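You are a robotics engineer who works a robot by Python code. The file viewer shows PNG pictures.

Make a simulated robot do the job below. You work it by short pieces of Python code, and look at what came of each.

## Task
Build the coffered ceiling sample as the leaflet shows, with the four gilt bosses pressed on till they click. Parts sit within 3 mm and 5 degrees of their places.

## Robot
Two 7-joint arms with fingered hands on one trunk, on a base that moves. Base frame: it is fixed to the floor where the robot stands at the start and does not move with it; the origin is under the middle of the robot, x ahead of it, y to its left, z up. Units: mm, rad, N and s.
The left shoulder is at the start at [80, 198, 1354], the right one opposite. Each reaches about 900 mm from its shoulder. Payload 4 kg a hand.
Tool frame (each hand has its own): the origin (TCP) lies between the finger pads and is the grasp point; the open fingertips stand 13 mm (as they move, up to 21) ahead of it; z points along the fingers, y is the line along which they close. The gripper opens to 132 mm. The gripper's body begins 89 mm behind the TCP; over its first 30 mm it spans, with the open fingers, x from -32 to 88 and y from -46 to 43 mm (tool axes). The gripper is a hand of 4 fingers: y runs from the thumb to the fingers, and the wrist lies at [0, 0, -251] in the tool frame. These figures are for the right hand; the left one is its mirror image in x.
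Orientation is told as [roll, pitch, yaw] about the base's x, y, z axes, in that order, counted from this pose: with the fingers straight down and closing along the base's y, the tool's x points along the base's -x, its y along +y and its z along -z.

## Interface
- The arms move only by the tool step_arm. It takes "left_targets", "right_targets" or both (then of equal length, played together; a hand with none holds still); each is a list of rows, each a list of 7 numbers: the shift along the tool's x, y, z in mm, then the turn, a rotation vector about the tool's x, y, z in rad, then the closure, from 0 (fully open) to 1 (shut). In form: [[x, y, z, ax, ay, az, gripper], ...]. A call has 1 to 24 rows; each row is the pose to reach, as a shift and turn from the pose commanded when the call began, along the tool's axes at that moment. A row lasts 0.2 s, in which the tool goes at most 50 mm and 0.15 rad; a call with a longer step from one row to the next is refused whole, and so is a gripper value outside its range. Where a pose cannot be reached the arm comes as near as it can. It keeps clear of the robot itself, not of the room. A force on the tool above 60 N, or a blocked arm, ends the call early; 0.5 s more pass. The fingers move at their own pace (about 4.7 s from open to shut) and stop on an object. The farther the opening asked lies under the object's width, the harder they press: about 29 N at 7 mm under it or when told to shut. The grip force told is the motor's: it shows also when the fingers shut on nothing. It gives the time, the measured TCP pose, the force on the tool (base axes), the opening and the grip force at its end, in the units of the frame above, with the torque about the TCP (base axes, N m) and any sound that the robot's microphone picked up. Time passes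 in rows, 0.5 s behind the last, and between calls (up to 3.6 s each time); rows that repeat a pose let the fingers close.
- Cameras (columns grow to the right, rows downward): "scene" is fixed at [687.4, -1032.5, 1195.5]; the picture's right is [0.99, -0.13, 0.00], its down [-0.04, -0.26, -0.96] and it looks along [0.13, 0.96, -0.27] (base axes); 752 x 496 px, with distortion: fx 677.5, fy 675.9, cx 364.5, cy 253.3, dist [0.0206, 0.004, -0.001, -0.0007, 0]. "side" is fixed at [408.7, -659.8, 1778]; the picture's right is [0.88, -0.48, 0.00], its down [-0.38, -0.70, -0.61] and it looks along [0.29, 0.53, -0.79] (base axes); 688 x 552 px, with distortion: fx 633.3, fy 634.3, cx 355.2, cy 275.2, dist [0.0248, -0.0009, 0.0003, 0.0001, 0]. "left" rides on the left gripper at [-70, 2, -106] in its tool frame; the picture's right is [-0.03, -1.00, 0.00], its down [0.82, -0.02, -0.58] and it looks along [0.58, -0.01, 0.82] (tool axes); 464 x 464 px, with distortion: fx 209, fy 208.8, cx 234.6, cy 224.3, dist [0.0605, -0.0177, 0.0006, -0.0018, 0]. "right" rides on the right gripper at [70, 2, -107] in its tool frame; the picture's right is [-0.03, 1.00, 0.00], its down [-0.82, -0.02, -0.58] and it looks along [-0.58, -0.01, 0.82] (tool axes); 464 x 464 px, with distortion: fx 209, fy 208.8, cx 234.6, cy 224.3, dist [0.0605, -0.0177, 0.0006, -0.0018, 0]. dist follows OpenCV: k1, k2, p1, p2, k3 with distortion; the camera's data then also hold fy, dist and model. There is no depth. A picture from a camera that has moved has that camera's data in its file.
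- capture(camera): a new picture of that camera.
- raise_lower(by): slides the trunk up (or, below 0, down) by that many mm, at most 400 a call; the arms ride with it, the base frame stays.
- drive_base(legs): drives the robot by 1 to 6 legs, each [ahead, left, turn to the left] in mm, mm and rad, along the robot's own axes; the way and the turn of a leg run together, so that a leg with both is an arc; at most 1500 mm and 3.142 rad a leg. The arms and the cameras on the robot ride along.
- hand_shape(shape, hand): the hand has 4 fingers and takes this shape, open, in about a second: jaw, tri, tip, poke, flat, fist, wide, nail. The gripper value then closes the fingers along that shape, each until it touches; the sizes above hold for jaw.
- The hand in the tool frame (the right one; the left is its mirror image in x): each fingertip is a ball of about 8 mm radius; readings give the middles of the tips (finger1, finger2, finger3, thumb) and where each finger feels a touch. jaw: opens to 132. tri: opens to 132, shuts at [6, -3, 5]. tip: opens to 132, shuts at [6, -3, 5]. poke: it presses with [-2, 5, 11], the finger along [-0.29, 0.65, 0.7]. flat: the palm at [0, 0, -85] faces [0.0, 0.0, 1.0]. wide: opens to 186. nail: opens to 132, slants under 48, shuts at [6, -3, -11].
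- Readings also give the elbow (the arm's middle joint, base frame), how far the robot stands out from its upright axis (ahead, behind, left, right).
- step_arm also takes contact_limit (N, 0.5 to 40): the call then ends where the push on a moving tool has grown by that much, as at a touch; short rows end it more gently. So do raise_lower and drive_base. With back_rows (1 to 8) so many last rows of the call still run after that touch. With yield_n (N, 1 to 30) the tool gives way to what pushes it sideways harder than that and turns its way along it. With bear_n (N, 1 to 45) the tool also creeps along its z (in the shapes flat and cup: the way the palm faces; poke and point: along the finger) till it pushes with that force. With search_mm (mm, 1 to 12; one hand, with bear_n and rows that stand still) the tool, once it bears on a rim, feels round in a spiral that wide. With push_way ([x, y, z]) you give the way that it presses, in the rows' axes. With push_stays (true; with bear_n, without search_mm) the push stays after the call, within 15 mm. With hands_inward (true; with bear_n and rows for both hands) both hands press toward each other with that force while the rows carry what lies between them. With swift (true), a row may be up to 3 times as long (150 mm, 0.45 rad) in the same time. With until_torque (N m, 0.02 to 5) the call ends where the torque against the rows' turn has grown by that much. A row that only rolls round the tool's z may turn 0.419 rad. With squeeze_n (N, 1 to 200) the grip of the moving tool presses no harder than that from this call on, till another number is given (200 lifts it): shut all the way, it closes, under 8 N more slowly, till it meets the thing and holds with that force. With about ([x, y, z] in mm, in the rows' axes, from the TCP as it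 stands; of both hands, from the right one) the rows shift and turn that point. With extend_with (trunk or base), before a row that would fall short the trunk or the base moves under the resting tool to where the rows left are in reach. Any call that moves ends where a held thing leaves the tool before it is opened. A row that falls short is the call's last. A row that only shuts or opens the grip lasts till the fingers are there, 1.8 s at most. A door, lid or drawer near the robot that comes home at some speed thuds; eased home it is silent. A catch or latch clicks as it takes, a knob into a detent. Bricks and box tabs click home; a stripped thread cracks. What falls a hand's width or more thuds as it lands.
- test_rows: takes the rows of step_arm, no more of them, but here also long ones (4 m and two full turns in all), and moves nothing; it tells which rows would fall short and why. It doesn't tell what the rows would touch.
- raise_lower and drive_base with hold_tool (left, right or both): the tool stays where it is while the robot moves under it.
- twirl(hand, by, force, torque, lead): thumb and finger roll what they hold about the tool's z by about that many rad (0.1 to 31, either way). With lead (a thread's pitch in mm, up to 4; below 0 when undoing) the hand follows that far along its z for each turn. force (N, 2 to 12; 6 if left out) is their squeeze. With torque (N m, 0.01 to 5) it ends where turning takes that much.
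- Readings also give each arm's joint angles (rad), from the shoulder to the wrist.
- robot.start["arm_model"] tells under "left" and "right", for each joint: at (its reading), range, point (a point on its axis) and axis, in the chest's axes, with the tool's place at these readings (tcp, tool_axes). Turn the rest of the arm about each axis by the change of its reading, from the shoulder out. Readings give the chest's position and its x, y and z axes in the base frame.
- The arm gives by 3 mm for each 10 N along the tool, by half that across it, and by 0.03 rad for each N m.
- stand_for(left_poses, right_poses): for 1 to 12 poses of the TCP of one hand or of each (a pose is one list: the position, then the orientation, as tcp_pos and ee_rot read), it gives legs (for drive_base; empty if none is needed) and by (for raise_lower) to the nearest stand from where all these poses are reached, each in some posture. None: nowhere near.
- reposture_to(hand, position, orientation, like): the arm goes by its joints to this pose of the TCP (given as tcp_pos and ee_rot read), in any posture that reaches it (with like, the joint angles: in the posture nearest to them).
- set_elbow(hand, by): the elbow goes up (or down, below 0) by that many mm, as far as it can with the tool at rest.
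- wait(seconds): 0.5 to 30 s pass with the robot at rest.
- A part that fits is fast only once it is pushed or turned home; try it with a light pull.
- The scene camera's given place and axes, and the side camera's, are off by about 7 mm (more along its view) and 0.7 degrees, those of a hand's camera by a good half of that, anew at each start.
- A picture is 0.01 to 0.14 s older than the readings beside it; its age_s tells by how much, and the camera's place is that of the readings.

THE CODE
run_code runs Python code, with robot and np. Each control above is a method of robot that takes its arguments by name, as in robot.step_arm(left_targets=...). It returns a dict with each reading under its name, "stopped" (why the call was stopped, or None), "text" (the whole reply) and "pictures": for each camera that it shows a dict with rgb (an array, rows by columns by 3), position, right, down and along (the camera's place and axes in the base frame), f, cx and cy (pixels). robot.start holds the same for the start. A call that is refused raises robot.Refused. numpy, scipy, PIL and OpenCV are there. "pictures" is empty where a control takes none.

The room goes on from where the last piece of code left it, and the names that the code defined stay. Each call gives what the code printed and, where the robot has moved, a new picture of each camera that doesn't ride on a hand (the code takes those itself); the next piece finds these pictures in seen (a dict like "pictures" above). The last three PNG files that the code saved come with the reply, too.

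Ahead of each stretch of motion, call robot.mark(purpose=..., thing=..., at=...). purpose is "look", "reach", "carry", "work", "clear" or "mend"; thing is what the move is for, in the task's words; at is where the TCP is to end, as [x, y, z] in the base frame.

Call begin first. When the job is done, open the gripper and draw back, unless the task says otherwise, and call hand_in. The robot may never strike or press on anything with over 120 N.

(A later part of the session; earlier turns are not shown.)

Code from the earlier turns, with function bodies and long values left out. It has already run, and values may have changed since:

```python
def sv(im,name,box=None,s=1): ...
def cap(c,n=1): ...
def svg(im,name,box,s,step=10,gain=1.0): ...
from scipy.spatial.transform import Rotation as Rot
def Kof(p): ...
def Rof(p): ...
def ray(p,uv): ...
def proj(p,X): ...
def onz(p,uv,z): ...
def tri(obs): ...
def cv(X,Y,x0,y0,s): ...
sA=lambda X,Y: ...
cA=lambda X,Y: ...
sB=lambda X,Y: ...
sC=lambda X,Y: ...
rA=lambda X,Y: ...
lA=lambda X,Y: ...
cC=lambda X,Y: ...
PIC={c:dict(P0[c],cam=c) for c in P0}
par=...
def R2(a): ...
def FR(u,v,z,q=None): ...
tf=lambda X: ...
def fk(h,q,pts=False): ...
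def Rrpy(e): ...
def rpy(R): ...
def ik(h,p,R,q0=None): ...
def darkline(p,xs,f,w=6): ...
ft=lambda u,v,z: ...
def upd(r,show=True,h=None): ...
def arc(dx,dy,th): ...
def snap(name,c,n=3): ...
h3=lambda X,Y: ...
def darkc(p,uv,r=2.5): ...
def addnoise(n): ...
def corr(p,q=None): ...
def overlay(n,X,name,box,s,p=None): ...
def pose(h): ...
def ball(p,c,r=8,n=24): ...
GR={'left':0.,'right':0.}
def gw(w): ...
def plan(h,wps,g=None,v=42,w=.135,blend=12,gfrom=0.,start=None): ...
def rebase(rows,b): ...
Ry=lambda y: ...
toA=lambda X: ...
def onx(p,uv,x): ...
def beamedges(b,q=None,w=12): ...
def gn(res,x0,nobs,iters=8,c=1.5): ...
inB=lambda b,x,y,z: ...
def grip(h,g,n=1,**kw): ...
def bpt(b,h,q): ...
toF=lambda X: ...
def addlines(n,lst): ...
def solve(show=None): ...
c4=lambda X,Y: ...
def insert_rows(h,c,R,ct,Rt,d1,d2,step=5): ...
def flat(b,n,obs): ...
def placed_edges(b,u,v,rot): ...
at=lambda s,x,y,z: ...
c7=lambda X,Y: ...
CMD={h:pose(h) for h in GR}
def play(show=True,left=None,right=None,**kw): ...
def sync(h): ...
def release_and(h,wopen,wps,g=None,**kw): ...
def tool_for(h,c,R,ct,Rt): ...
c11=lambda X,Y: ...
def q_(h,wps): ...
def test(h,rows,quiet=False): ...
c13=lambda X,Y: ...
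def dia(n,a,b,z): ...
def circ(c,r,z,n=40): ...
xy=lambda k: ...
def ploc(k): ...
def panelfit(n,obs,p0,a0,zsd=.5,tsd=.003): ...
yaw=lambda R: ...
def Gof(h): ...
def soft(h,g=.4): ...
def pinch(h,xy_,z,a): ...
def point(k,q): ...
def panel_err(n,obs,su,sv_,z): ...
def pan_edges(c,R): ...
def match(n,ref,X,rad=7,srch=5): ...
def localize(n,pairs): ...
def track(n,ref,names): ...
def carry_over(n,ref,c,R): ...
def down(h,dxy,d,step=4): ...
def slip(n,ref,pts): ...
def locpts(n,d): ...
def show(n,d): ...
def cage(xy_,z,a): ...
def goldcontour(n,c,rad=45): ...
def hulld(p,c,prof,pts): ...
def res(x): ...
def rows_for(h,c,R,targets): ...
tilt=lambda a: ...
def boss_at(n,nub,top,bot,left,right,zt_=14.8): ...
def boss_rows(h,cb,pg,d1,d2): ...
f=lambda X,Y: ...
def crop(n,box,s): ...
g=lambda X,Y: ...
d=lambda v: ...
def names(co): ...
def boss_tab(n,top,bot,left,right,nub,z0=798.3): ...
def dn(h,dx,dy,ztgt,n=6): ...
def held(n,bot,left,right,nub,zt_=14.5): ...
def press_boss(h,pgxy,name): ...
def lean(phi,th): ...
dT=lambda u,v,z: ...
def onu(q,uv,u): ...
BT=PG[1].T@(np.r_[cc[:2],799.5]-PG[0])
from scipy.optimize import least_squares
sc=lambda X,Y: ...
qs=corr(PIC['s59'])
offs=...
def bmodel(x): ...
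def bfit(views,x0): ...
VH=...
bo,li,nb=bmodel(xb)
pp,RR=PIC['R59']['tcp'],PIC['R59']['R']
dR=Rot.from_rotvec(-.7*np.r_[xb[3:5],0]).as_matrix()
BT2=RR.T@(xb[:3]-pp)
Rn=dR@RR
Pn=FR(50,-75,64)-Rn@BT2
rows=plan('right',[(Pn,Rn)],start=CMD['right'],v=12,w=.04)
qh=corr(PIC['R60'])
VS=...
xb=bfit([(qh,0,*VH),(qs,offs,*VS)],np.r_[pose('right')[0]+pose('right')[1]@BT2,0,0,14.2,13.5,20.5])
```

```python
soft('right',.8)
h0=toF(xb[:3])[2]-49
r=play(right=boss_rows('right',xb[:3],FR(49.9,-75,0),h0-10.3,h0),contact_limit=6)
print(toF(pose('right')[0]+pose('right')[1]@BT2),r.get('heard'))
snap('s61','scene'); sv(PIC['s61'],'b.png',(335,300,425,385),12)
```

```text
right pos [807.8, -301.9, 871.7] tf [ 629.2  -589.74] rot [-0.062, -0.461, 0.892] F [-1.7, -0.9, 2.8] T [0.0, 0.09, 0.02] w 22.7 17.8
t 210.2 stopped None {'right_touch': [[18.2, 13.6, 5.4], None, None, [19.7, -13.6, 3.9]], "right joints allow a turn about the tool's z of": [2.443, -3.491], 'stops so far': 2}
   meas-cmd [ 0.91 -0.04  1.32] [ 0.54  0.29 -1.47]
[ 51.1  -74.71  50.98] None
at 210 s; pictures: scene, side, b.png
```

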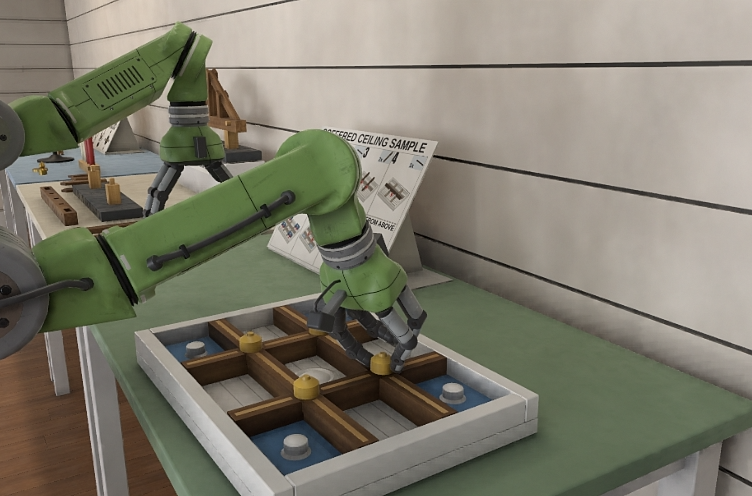

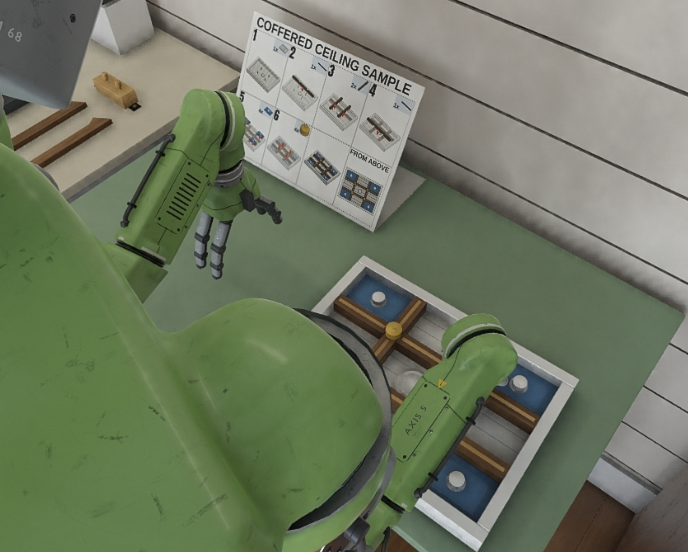

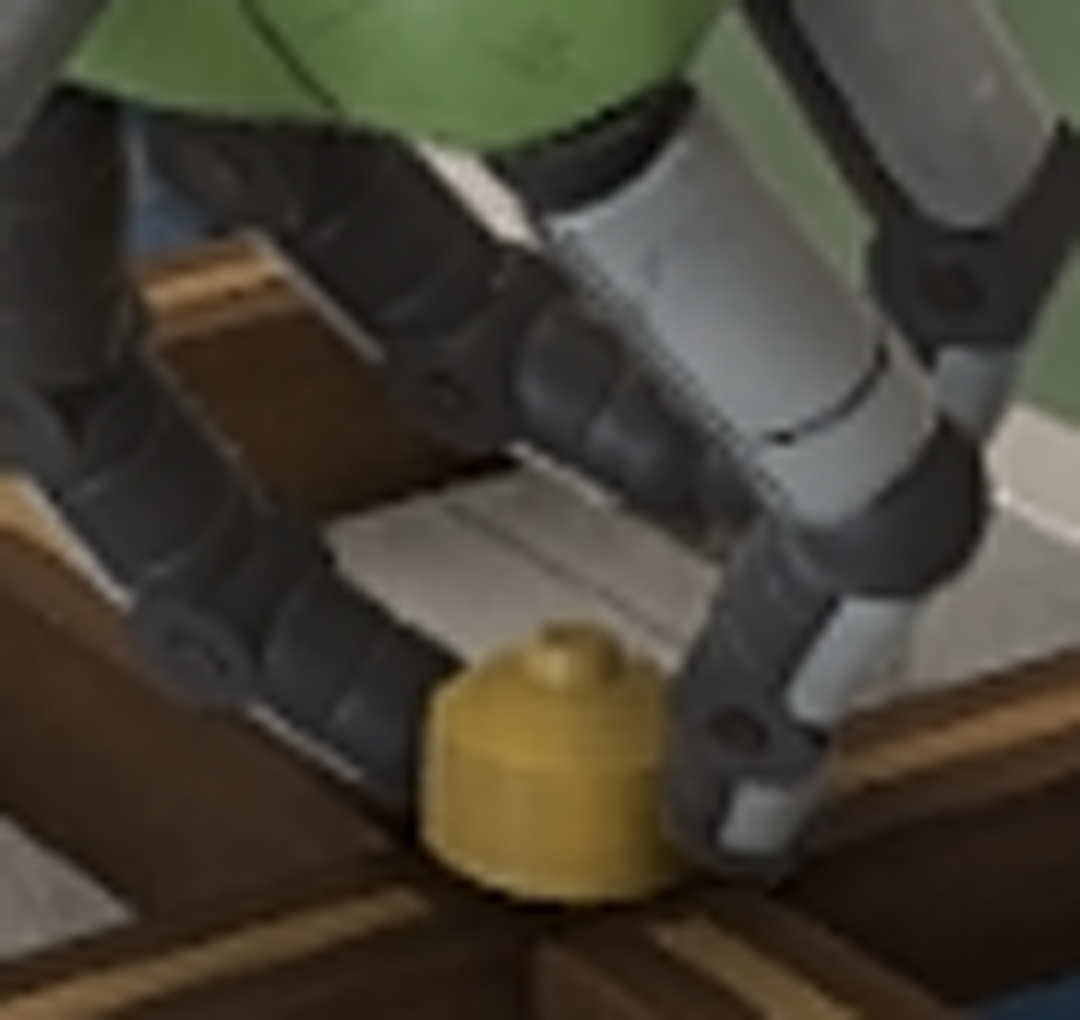

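```python
pp,RR=pose('right'); print('pinch now',toF(pp+RR@[18.2,-.4,4.3]))
Rp=lean(np.radians(27),np.radians(17)); tg=FR(50.3,-74.7,76.6)-Rp@np.array([18,0,3.5])
robot.mark(purpose='work',thing='fourth gilt boss, press till it clicks',at=[float(x) for x in tg-[0,0,2.5]])
soft('right',.3); pc,Rc=CMD['right']; e_=tg-pc; rv=Rot.from_matrix(Rc.T@Rp).as_rotvec(); print(e_,rv)
dd=lambda t,g_:[*map(float,Rc.T@e_*t),*map(float,rv*t),g_]
r=play(right=[dd(0,gw(32)),dd(.5,gw(32)),dd(1,gw(32)),dd(1,gw(12.5))])
pp,RR=pose('right'); print(r['right_fingertips'],toF(pp+RR@[18,0,3.5]))
snap('s62','scene'); sv(PIC['s62'],'a.png',(335,300,425,385),12)
if not r['stopped'] and np.linalg.norm(toF(pp+RR@[18,0,3.5])[:2]-[50.3,-74.7])<2.8:
    r=grip('right',GR['right'],7,bear_n=18,push_way=[float(x) for x in RR.T@[0,0,-1]]); print('HEARD',r.get('heard'))
    snap('s63','scene'); sv(PIC['s63'],'b.png',(335,300,425,385),12)
```

```text
pinch now [ 51.51 -75.82  61.97]
[ 1.02  1.19 12.25] [-0.05  0.16  0.02]
right pos [808.1, -300.4, 881.4] tf [ 630.06 -588.47] rot [-0.002, -0.294, 0.867] F [-0.6, -0.3, 1.4] T [-0.04, 0.05, -0.01] w 12.3 0.0
t 213.7 stopped None {'right_touch': [[20.2, 12.2, 13.1], None, None, [19.9, -10.9, 11.2]], "right joints allow a turn about the tool's z of": [2.443, -3.491], 'stops so far': 2}
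   meas-cmd [-0.08  0.29 -1.63] [-3.3   0.29 -0.2 ]
[[17.6, 13.2, 5.9], [-18.1, 13.9, 5.1], [-18.0, -13.5, 5.0], [17.6, -15.3, 6.8]] [ 50.33 -74.43  75.02]
right pos [808.6, -300.9, 877.2] tf [ 630.33 -589.12] rot [-0.005, -0.296, 0.871] F [-2.5, -1.7, 18.3] T [-0.23, 0.21, 0.0] w 13.0 0.2
t 215.5 stopped None {'left_mean force': [0.05, -0.02, -0.08], 'right_mean force': [-1.42, -1.04, 13.78], 'right_touch': [[19.4, 11.9, 8.6], None, None, [21.0, -11.0, 8.7]], "right joints allow a turn about the tool's z of": [2.443, -3.491], 'heard': 'snap', 'stops so far': 2}
   meas-cmd [0. 0. 0.] [0. 0. 0.]
HEARD snap
at 216 s; pictures: scene, side, a.png, b.png
```

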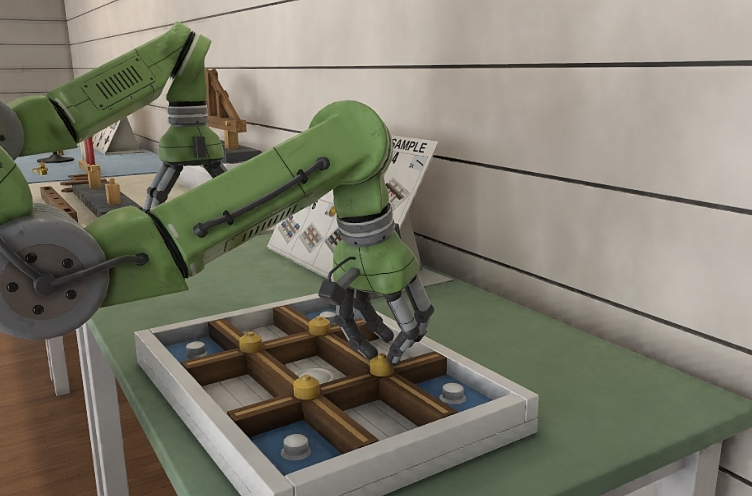

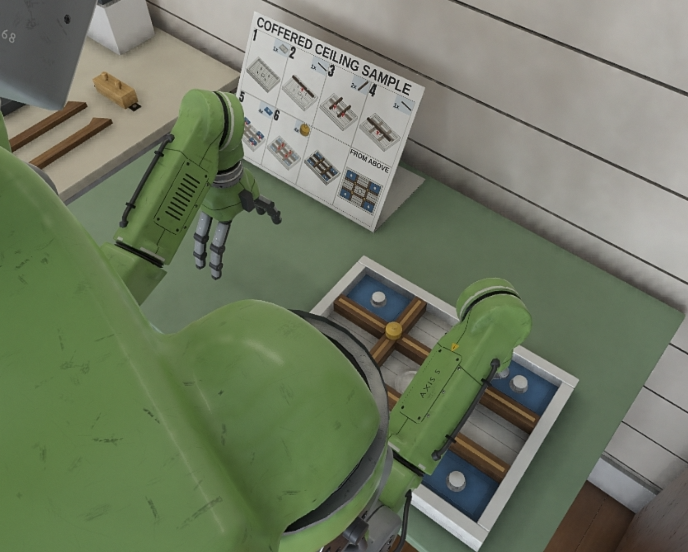

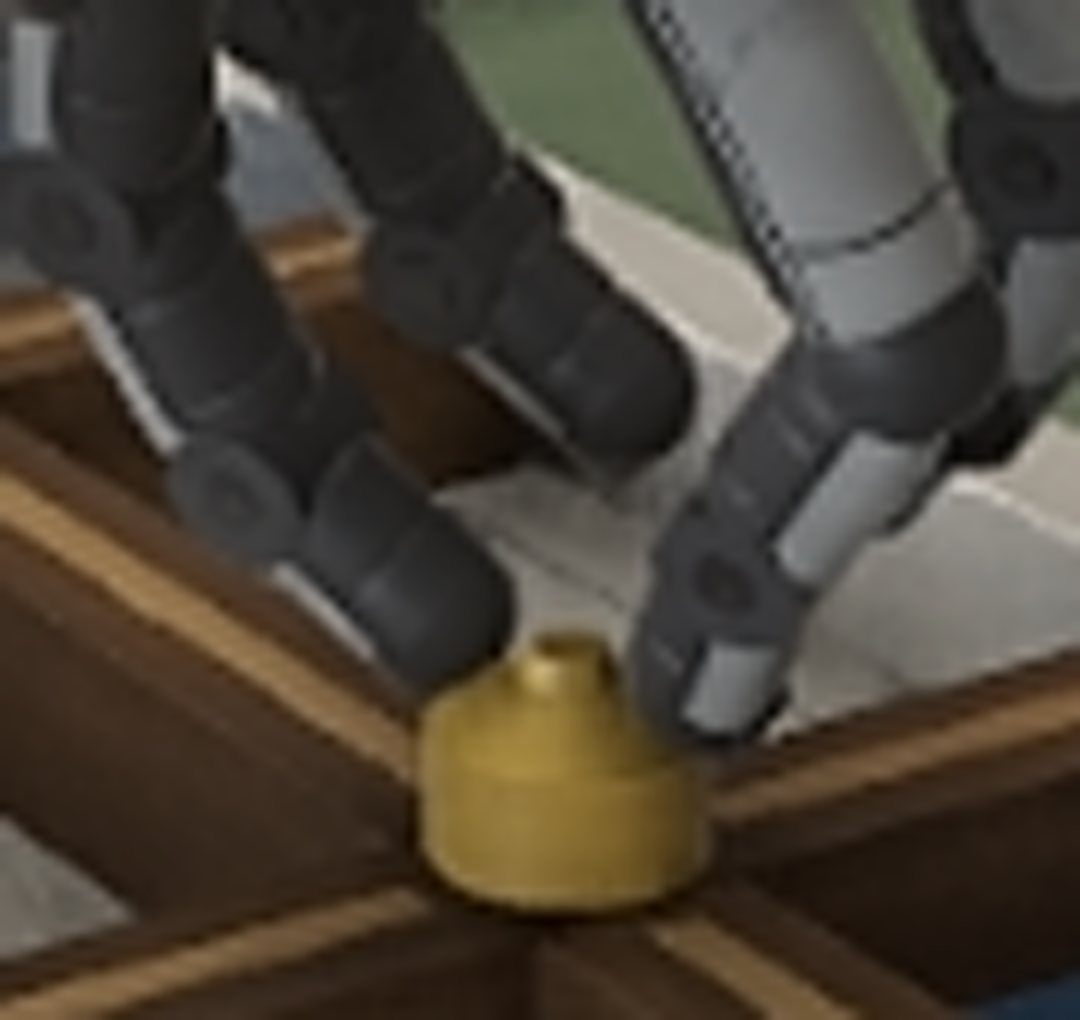

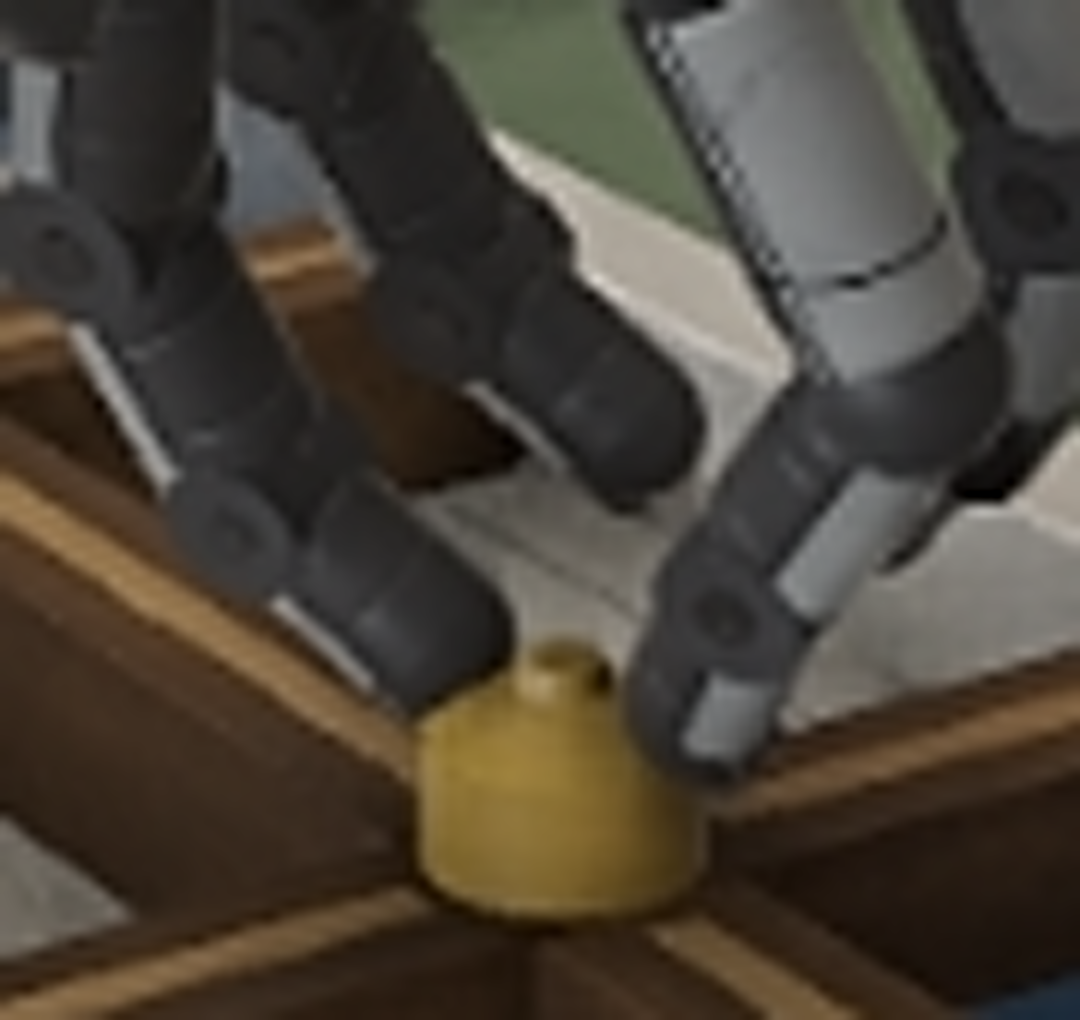

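```python
pr_,Rr_=pose('right'); CMD['right']=(pr_+[0,0,-7.5],Rr_)
parkR=ft(560,-730,1010); Rk=lean(np.radians(60),0)
rows=plan('right',[(np.r_[pr_[:2],935],Rr_),(parkR,Rk)],g=0.0,gfrom=10,start=CMD['right'],blend=12)
assert 'every row' in test('right',rows)
robot.mark(purpose='clear',thing='finished coffered ceiling sample',at=[float(x) for x in parkR])
r=play(right=rows)
snap('R64','right',6); snap('L64','left',6); snap('s64','scene',6); snap('d64','side',6)
sv(PIC['R64'],'a.png',(0,0,464,370),3); sv(PIC['s64'],'b.png',(120,275,560,496),3); sv(PIC['d64'],'c.png',(290,240,600,552),4)
```

```text
9 every row is in reach
right pos [796.9, -457.7, 1008.2] tf [ 559.14 -729.32] rot [0.003, -0.002, 1.437] F [-0.5, -0.1, -0.4] T [-0.01, -0.01, 0.0] w 131.7 0.1
t 217.8 stopped None {"right joints allow a turn about the tool's z of": [4.014, -2.094], 'stops so far': 2}
   meas-cmd [-1.06  0.3  -1.8 ] [ 2.37  2.71 -5.57]
at 218 s; pictures: scene, side, a.png, b.png, c.png
```

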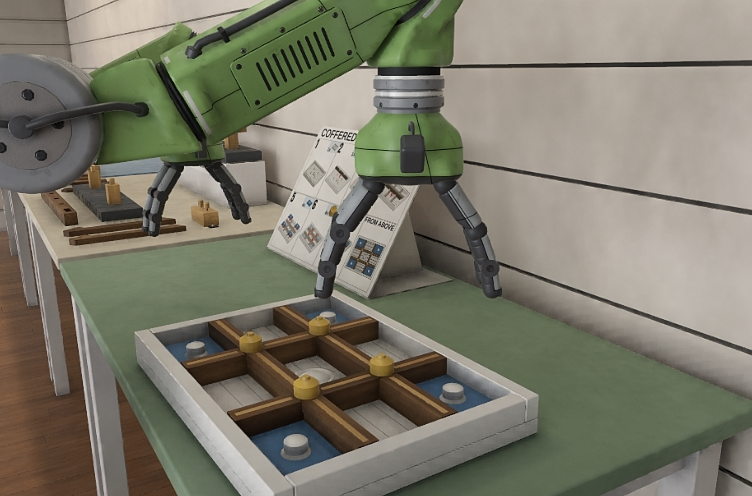

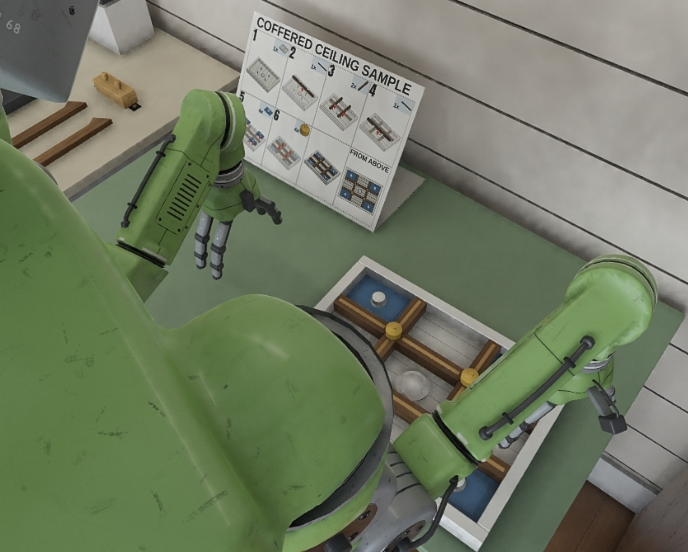

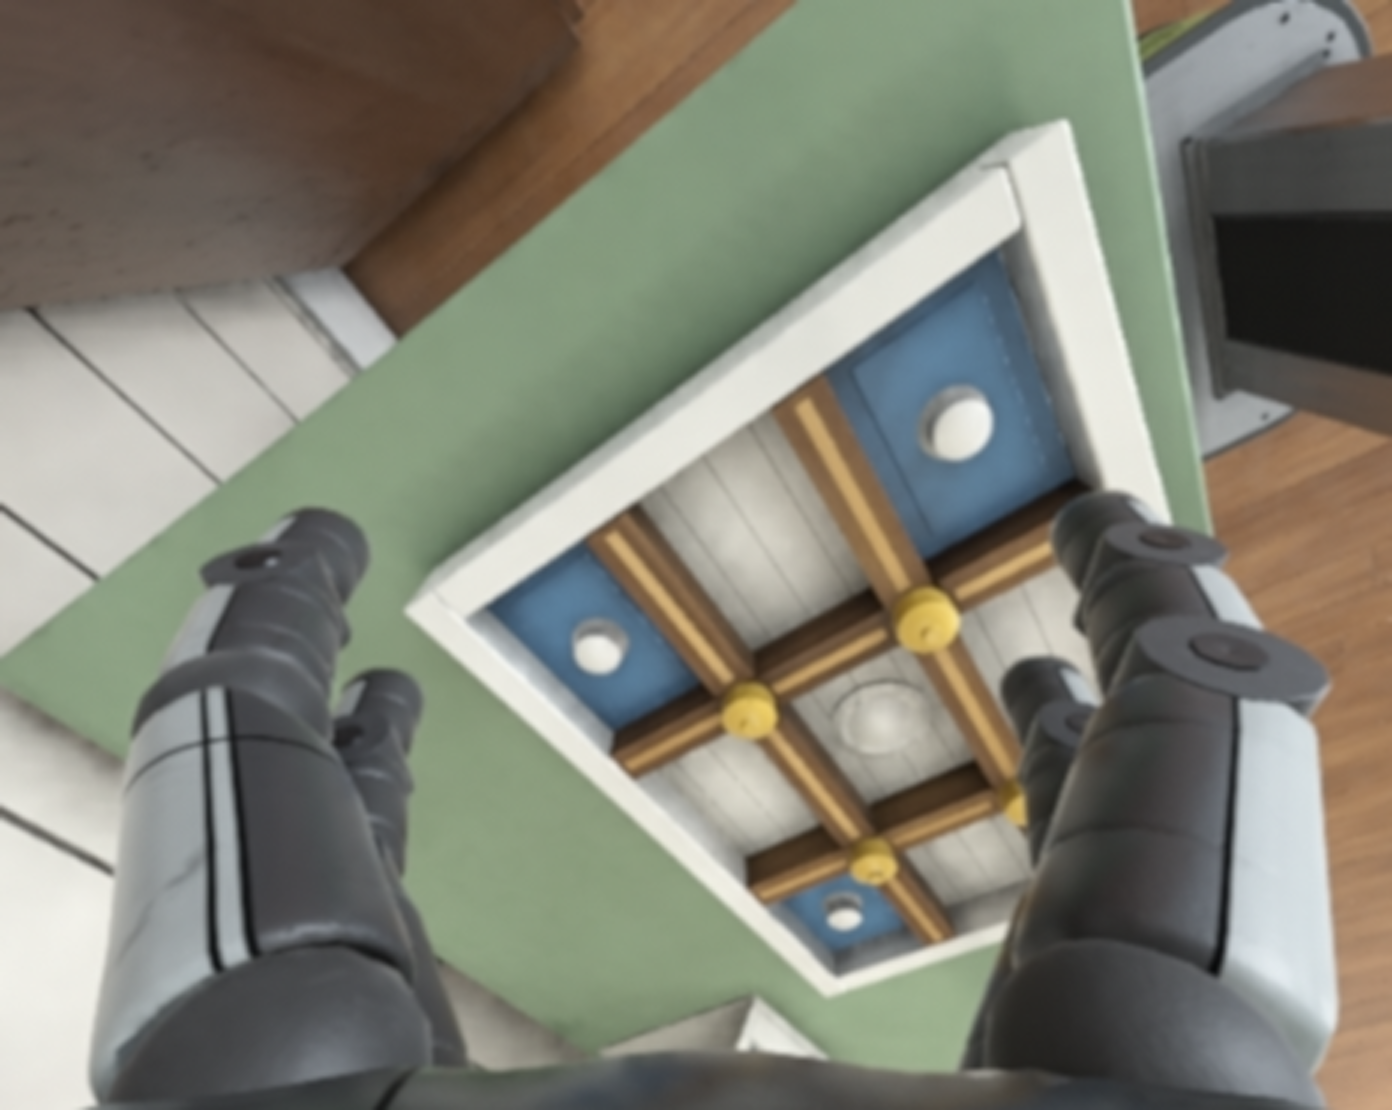

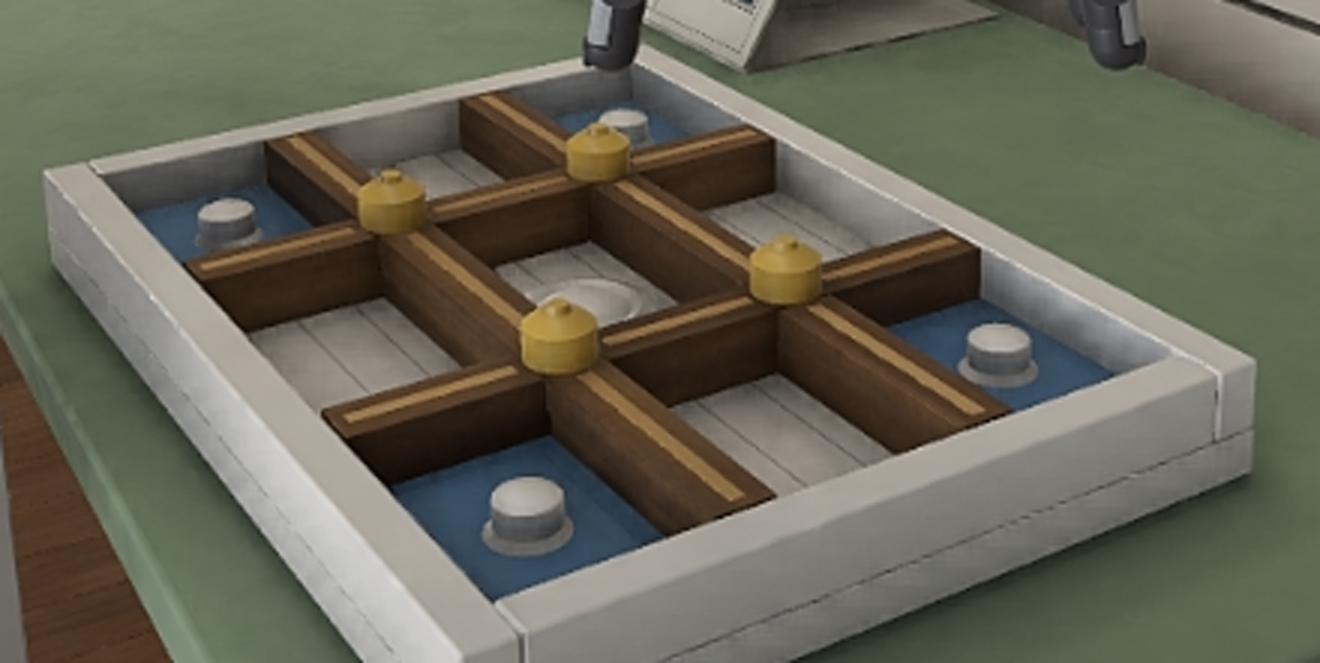

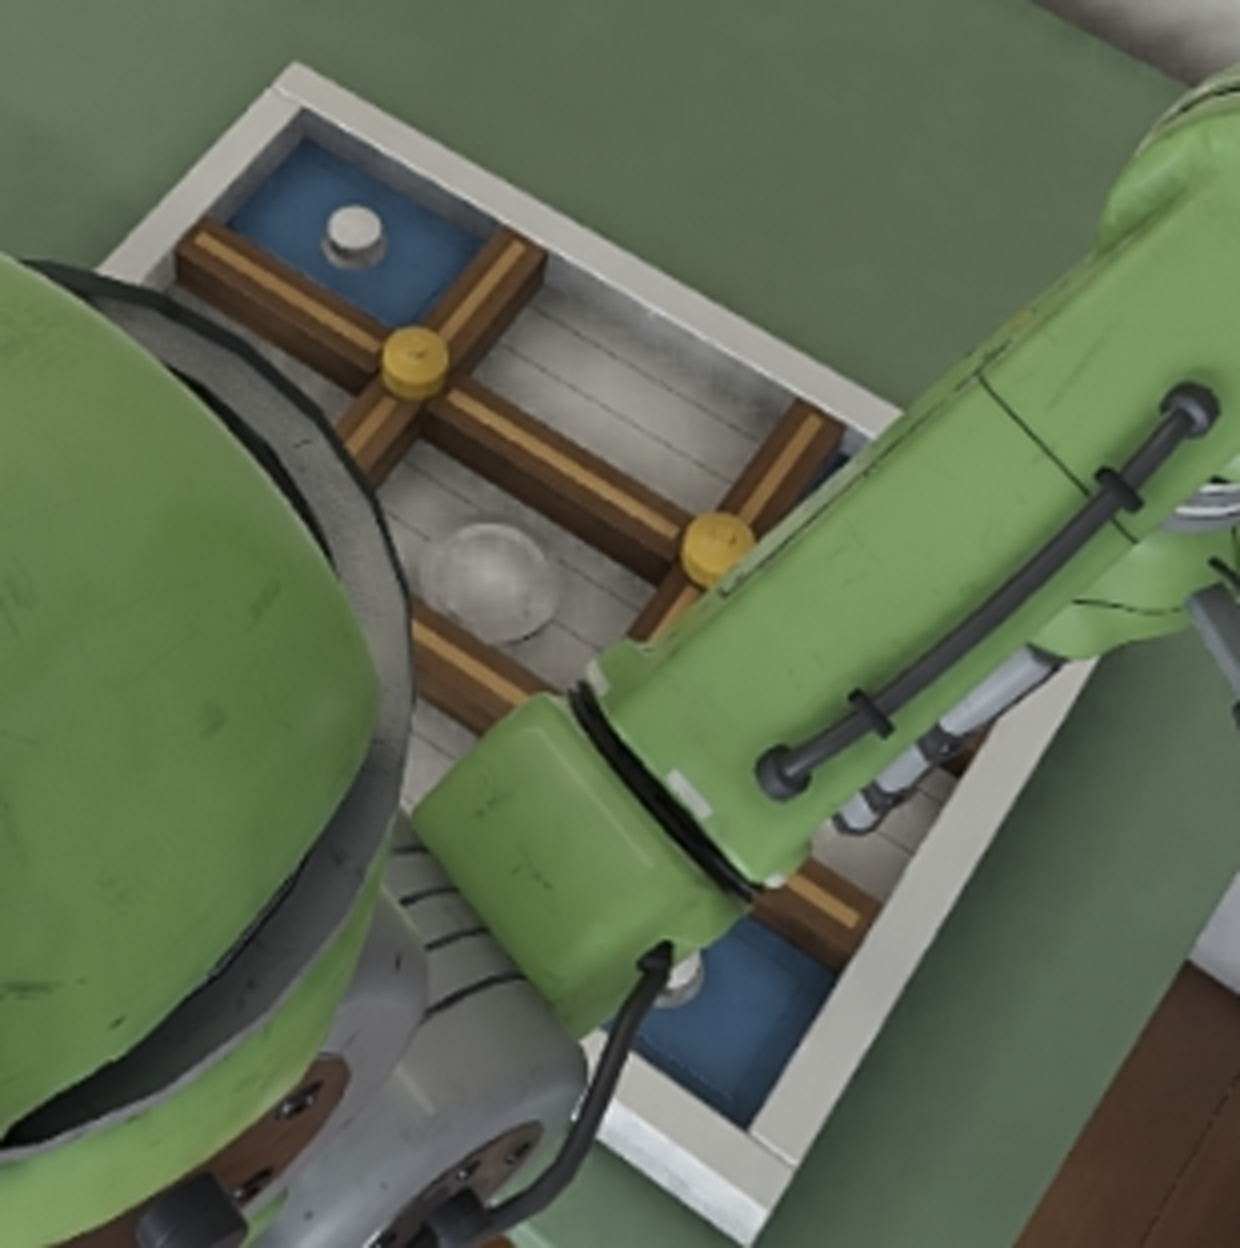

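```python
locpts('R64',{'pl:B:e2':(802,402),'pl:A:e2':(610,536),'pl:SR:e1':(629,768),'pl:SL:e1':(760,895),'pl:A:e1':(935,934)})
def tri2(obs):
    A=np.zeros((3,3)); b_=np.zeros(3)
    for q_,uv in obs:
        c_=q_['position']; d_=onz(q_,uv,800)-c_; d_/=np.linalg.norm(d_); M=np.eye(3)-np.outer(d_,d_); A+=M; b_+=M@c_
    return toF(np.linalg.solve(A,b_))
qs=corr(PIC['s64']); qr=corr(PIC['R64']); qd=corr(PIC['d64'])
s3=lambda X,Y:(120+X/3-.5,275+Y/3-.5); d4=lambda X,Y:(290+X/4-.5,240+Y/4-.5)
print('knob NR',tri2([(qs,s3(527,495)),(qr,h3(961,428))]))
print('knob FR',tri2([(qs,s3(1000,339)),(qr,h3(596,654))]))
print('knob FL',tri2([(qs,s3(623,119)),(qd,d4(354,227)),(corr(PIC['L41']),h3(1035,121))]))
print('knob NL',tri2([(qs,s3(226,210)),(corr(PIC['L47']),h3(413,84))]))
print('nub NR',tri2([(qs,s3(559,304)),(qr,h3(930,626))]))
print('nub FR',tri2([(qs,s3(786,240)),(qd,d4(720,535)),(qr,h3(748,718))]))
print('nub FL',tri2([(qs,s3(598,128)),(qd,d4(417,347))]))
print('nub NL',toF(onz(qs,s3(391,174),par['zt']+70)))
```

```text
loc R64 5 [ 0.07  0.04 -0.98] [-3.07  2.19  1.27] rms 0.66
knob NR [ -99.6  -144.33   42.77]
knob FR [ 101.24 -143.18   41.29]
knob FL [101.36 143.76  40.77]
knob NL [-100.21  143.1    41.78]
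nub NR [-52.01 -81.1   72.25]
nub FR [ 49.26 -75.76  68.18]
nub FL [49.97 74.87 69.06]
nub NL [-49.92  75.05  70.  ]
at 218 s; pictures: none, as the robot has not moved
```

```python
print(toF(onz(qs,s3(559,304),par['zt']+69.5)),toF(onz(qr,h3(930,626),par['zt']+69.5)))
t=np.linspace(0,2*np.pi,25)[:-1]
pts=np.array([FR(su*50+r_*np.cos(a_),sv_*75+r_*np.sin(a_),z_) for su in(1,-1) for sv_ in (1,-1) for r_,z_ in ((13.6,49),(13.8,62.3),(4.5,69.8)) for a_ in t])
overlay('s64',pts,'a.png',(230,305,410,410),8); overlay('R64',pts,'b.png',(230,185,335,255),12)
```

```text
[-49.67 -74.53  69.5 ] [-51.3  -80.03  69.5 ]
at 218 s; pictures: a.png, b.png
```

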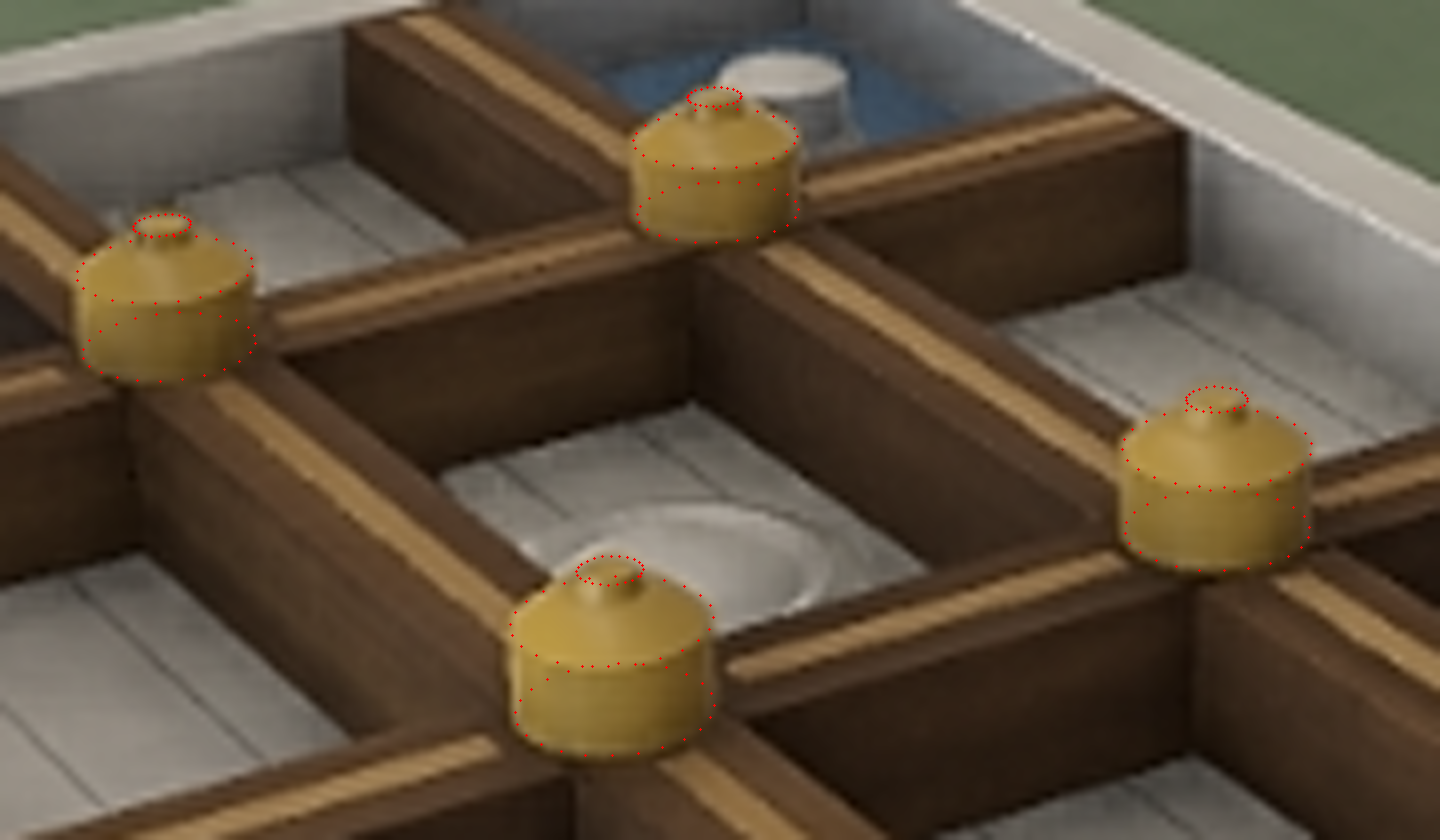

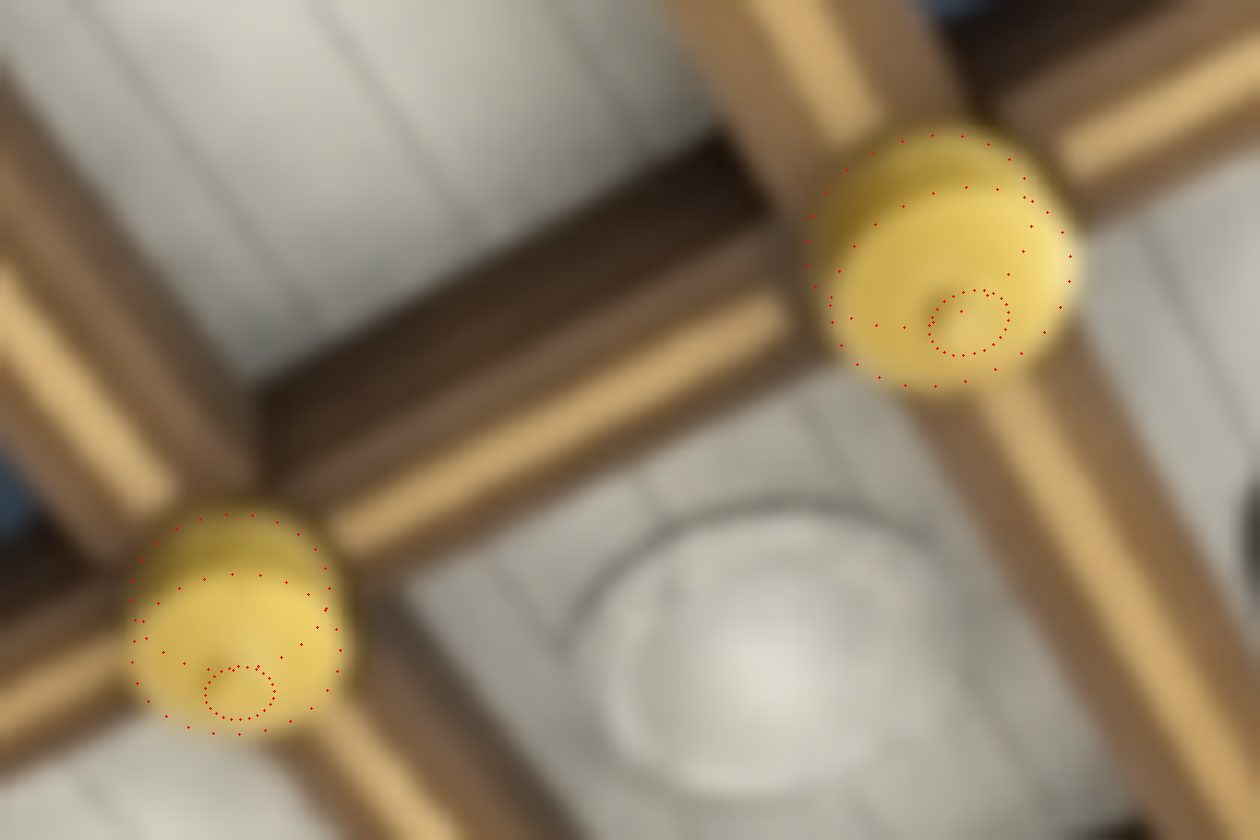

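Request:
hand_in()

```text
Handed in.
```

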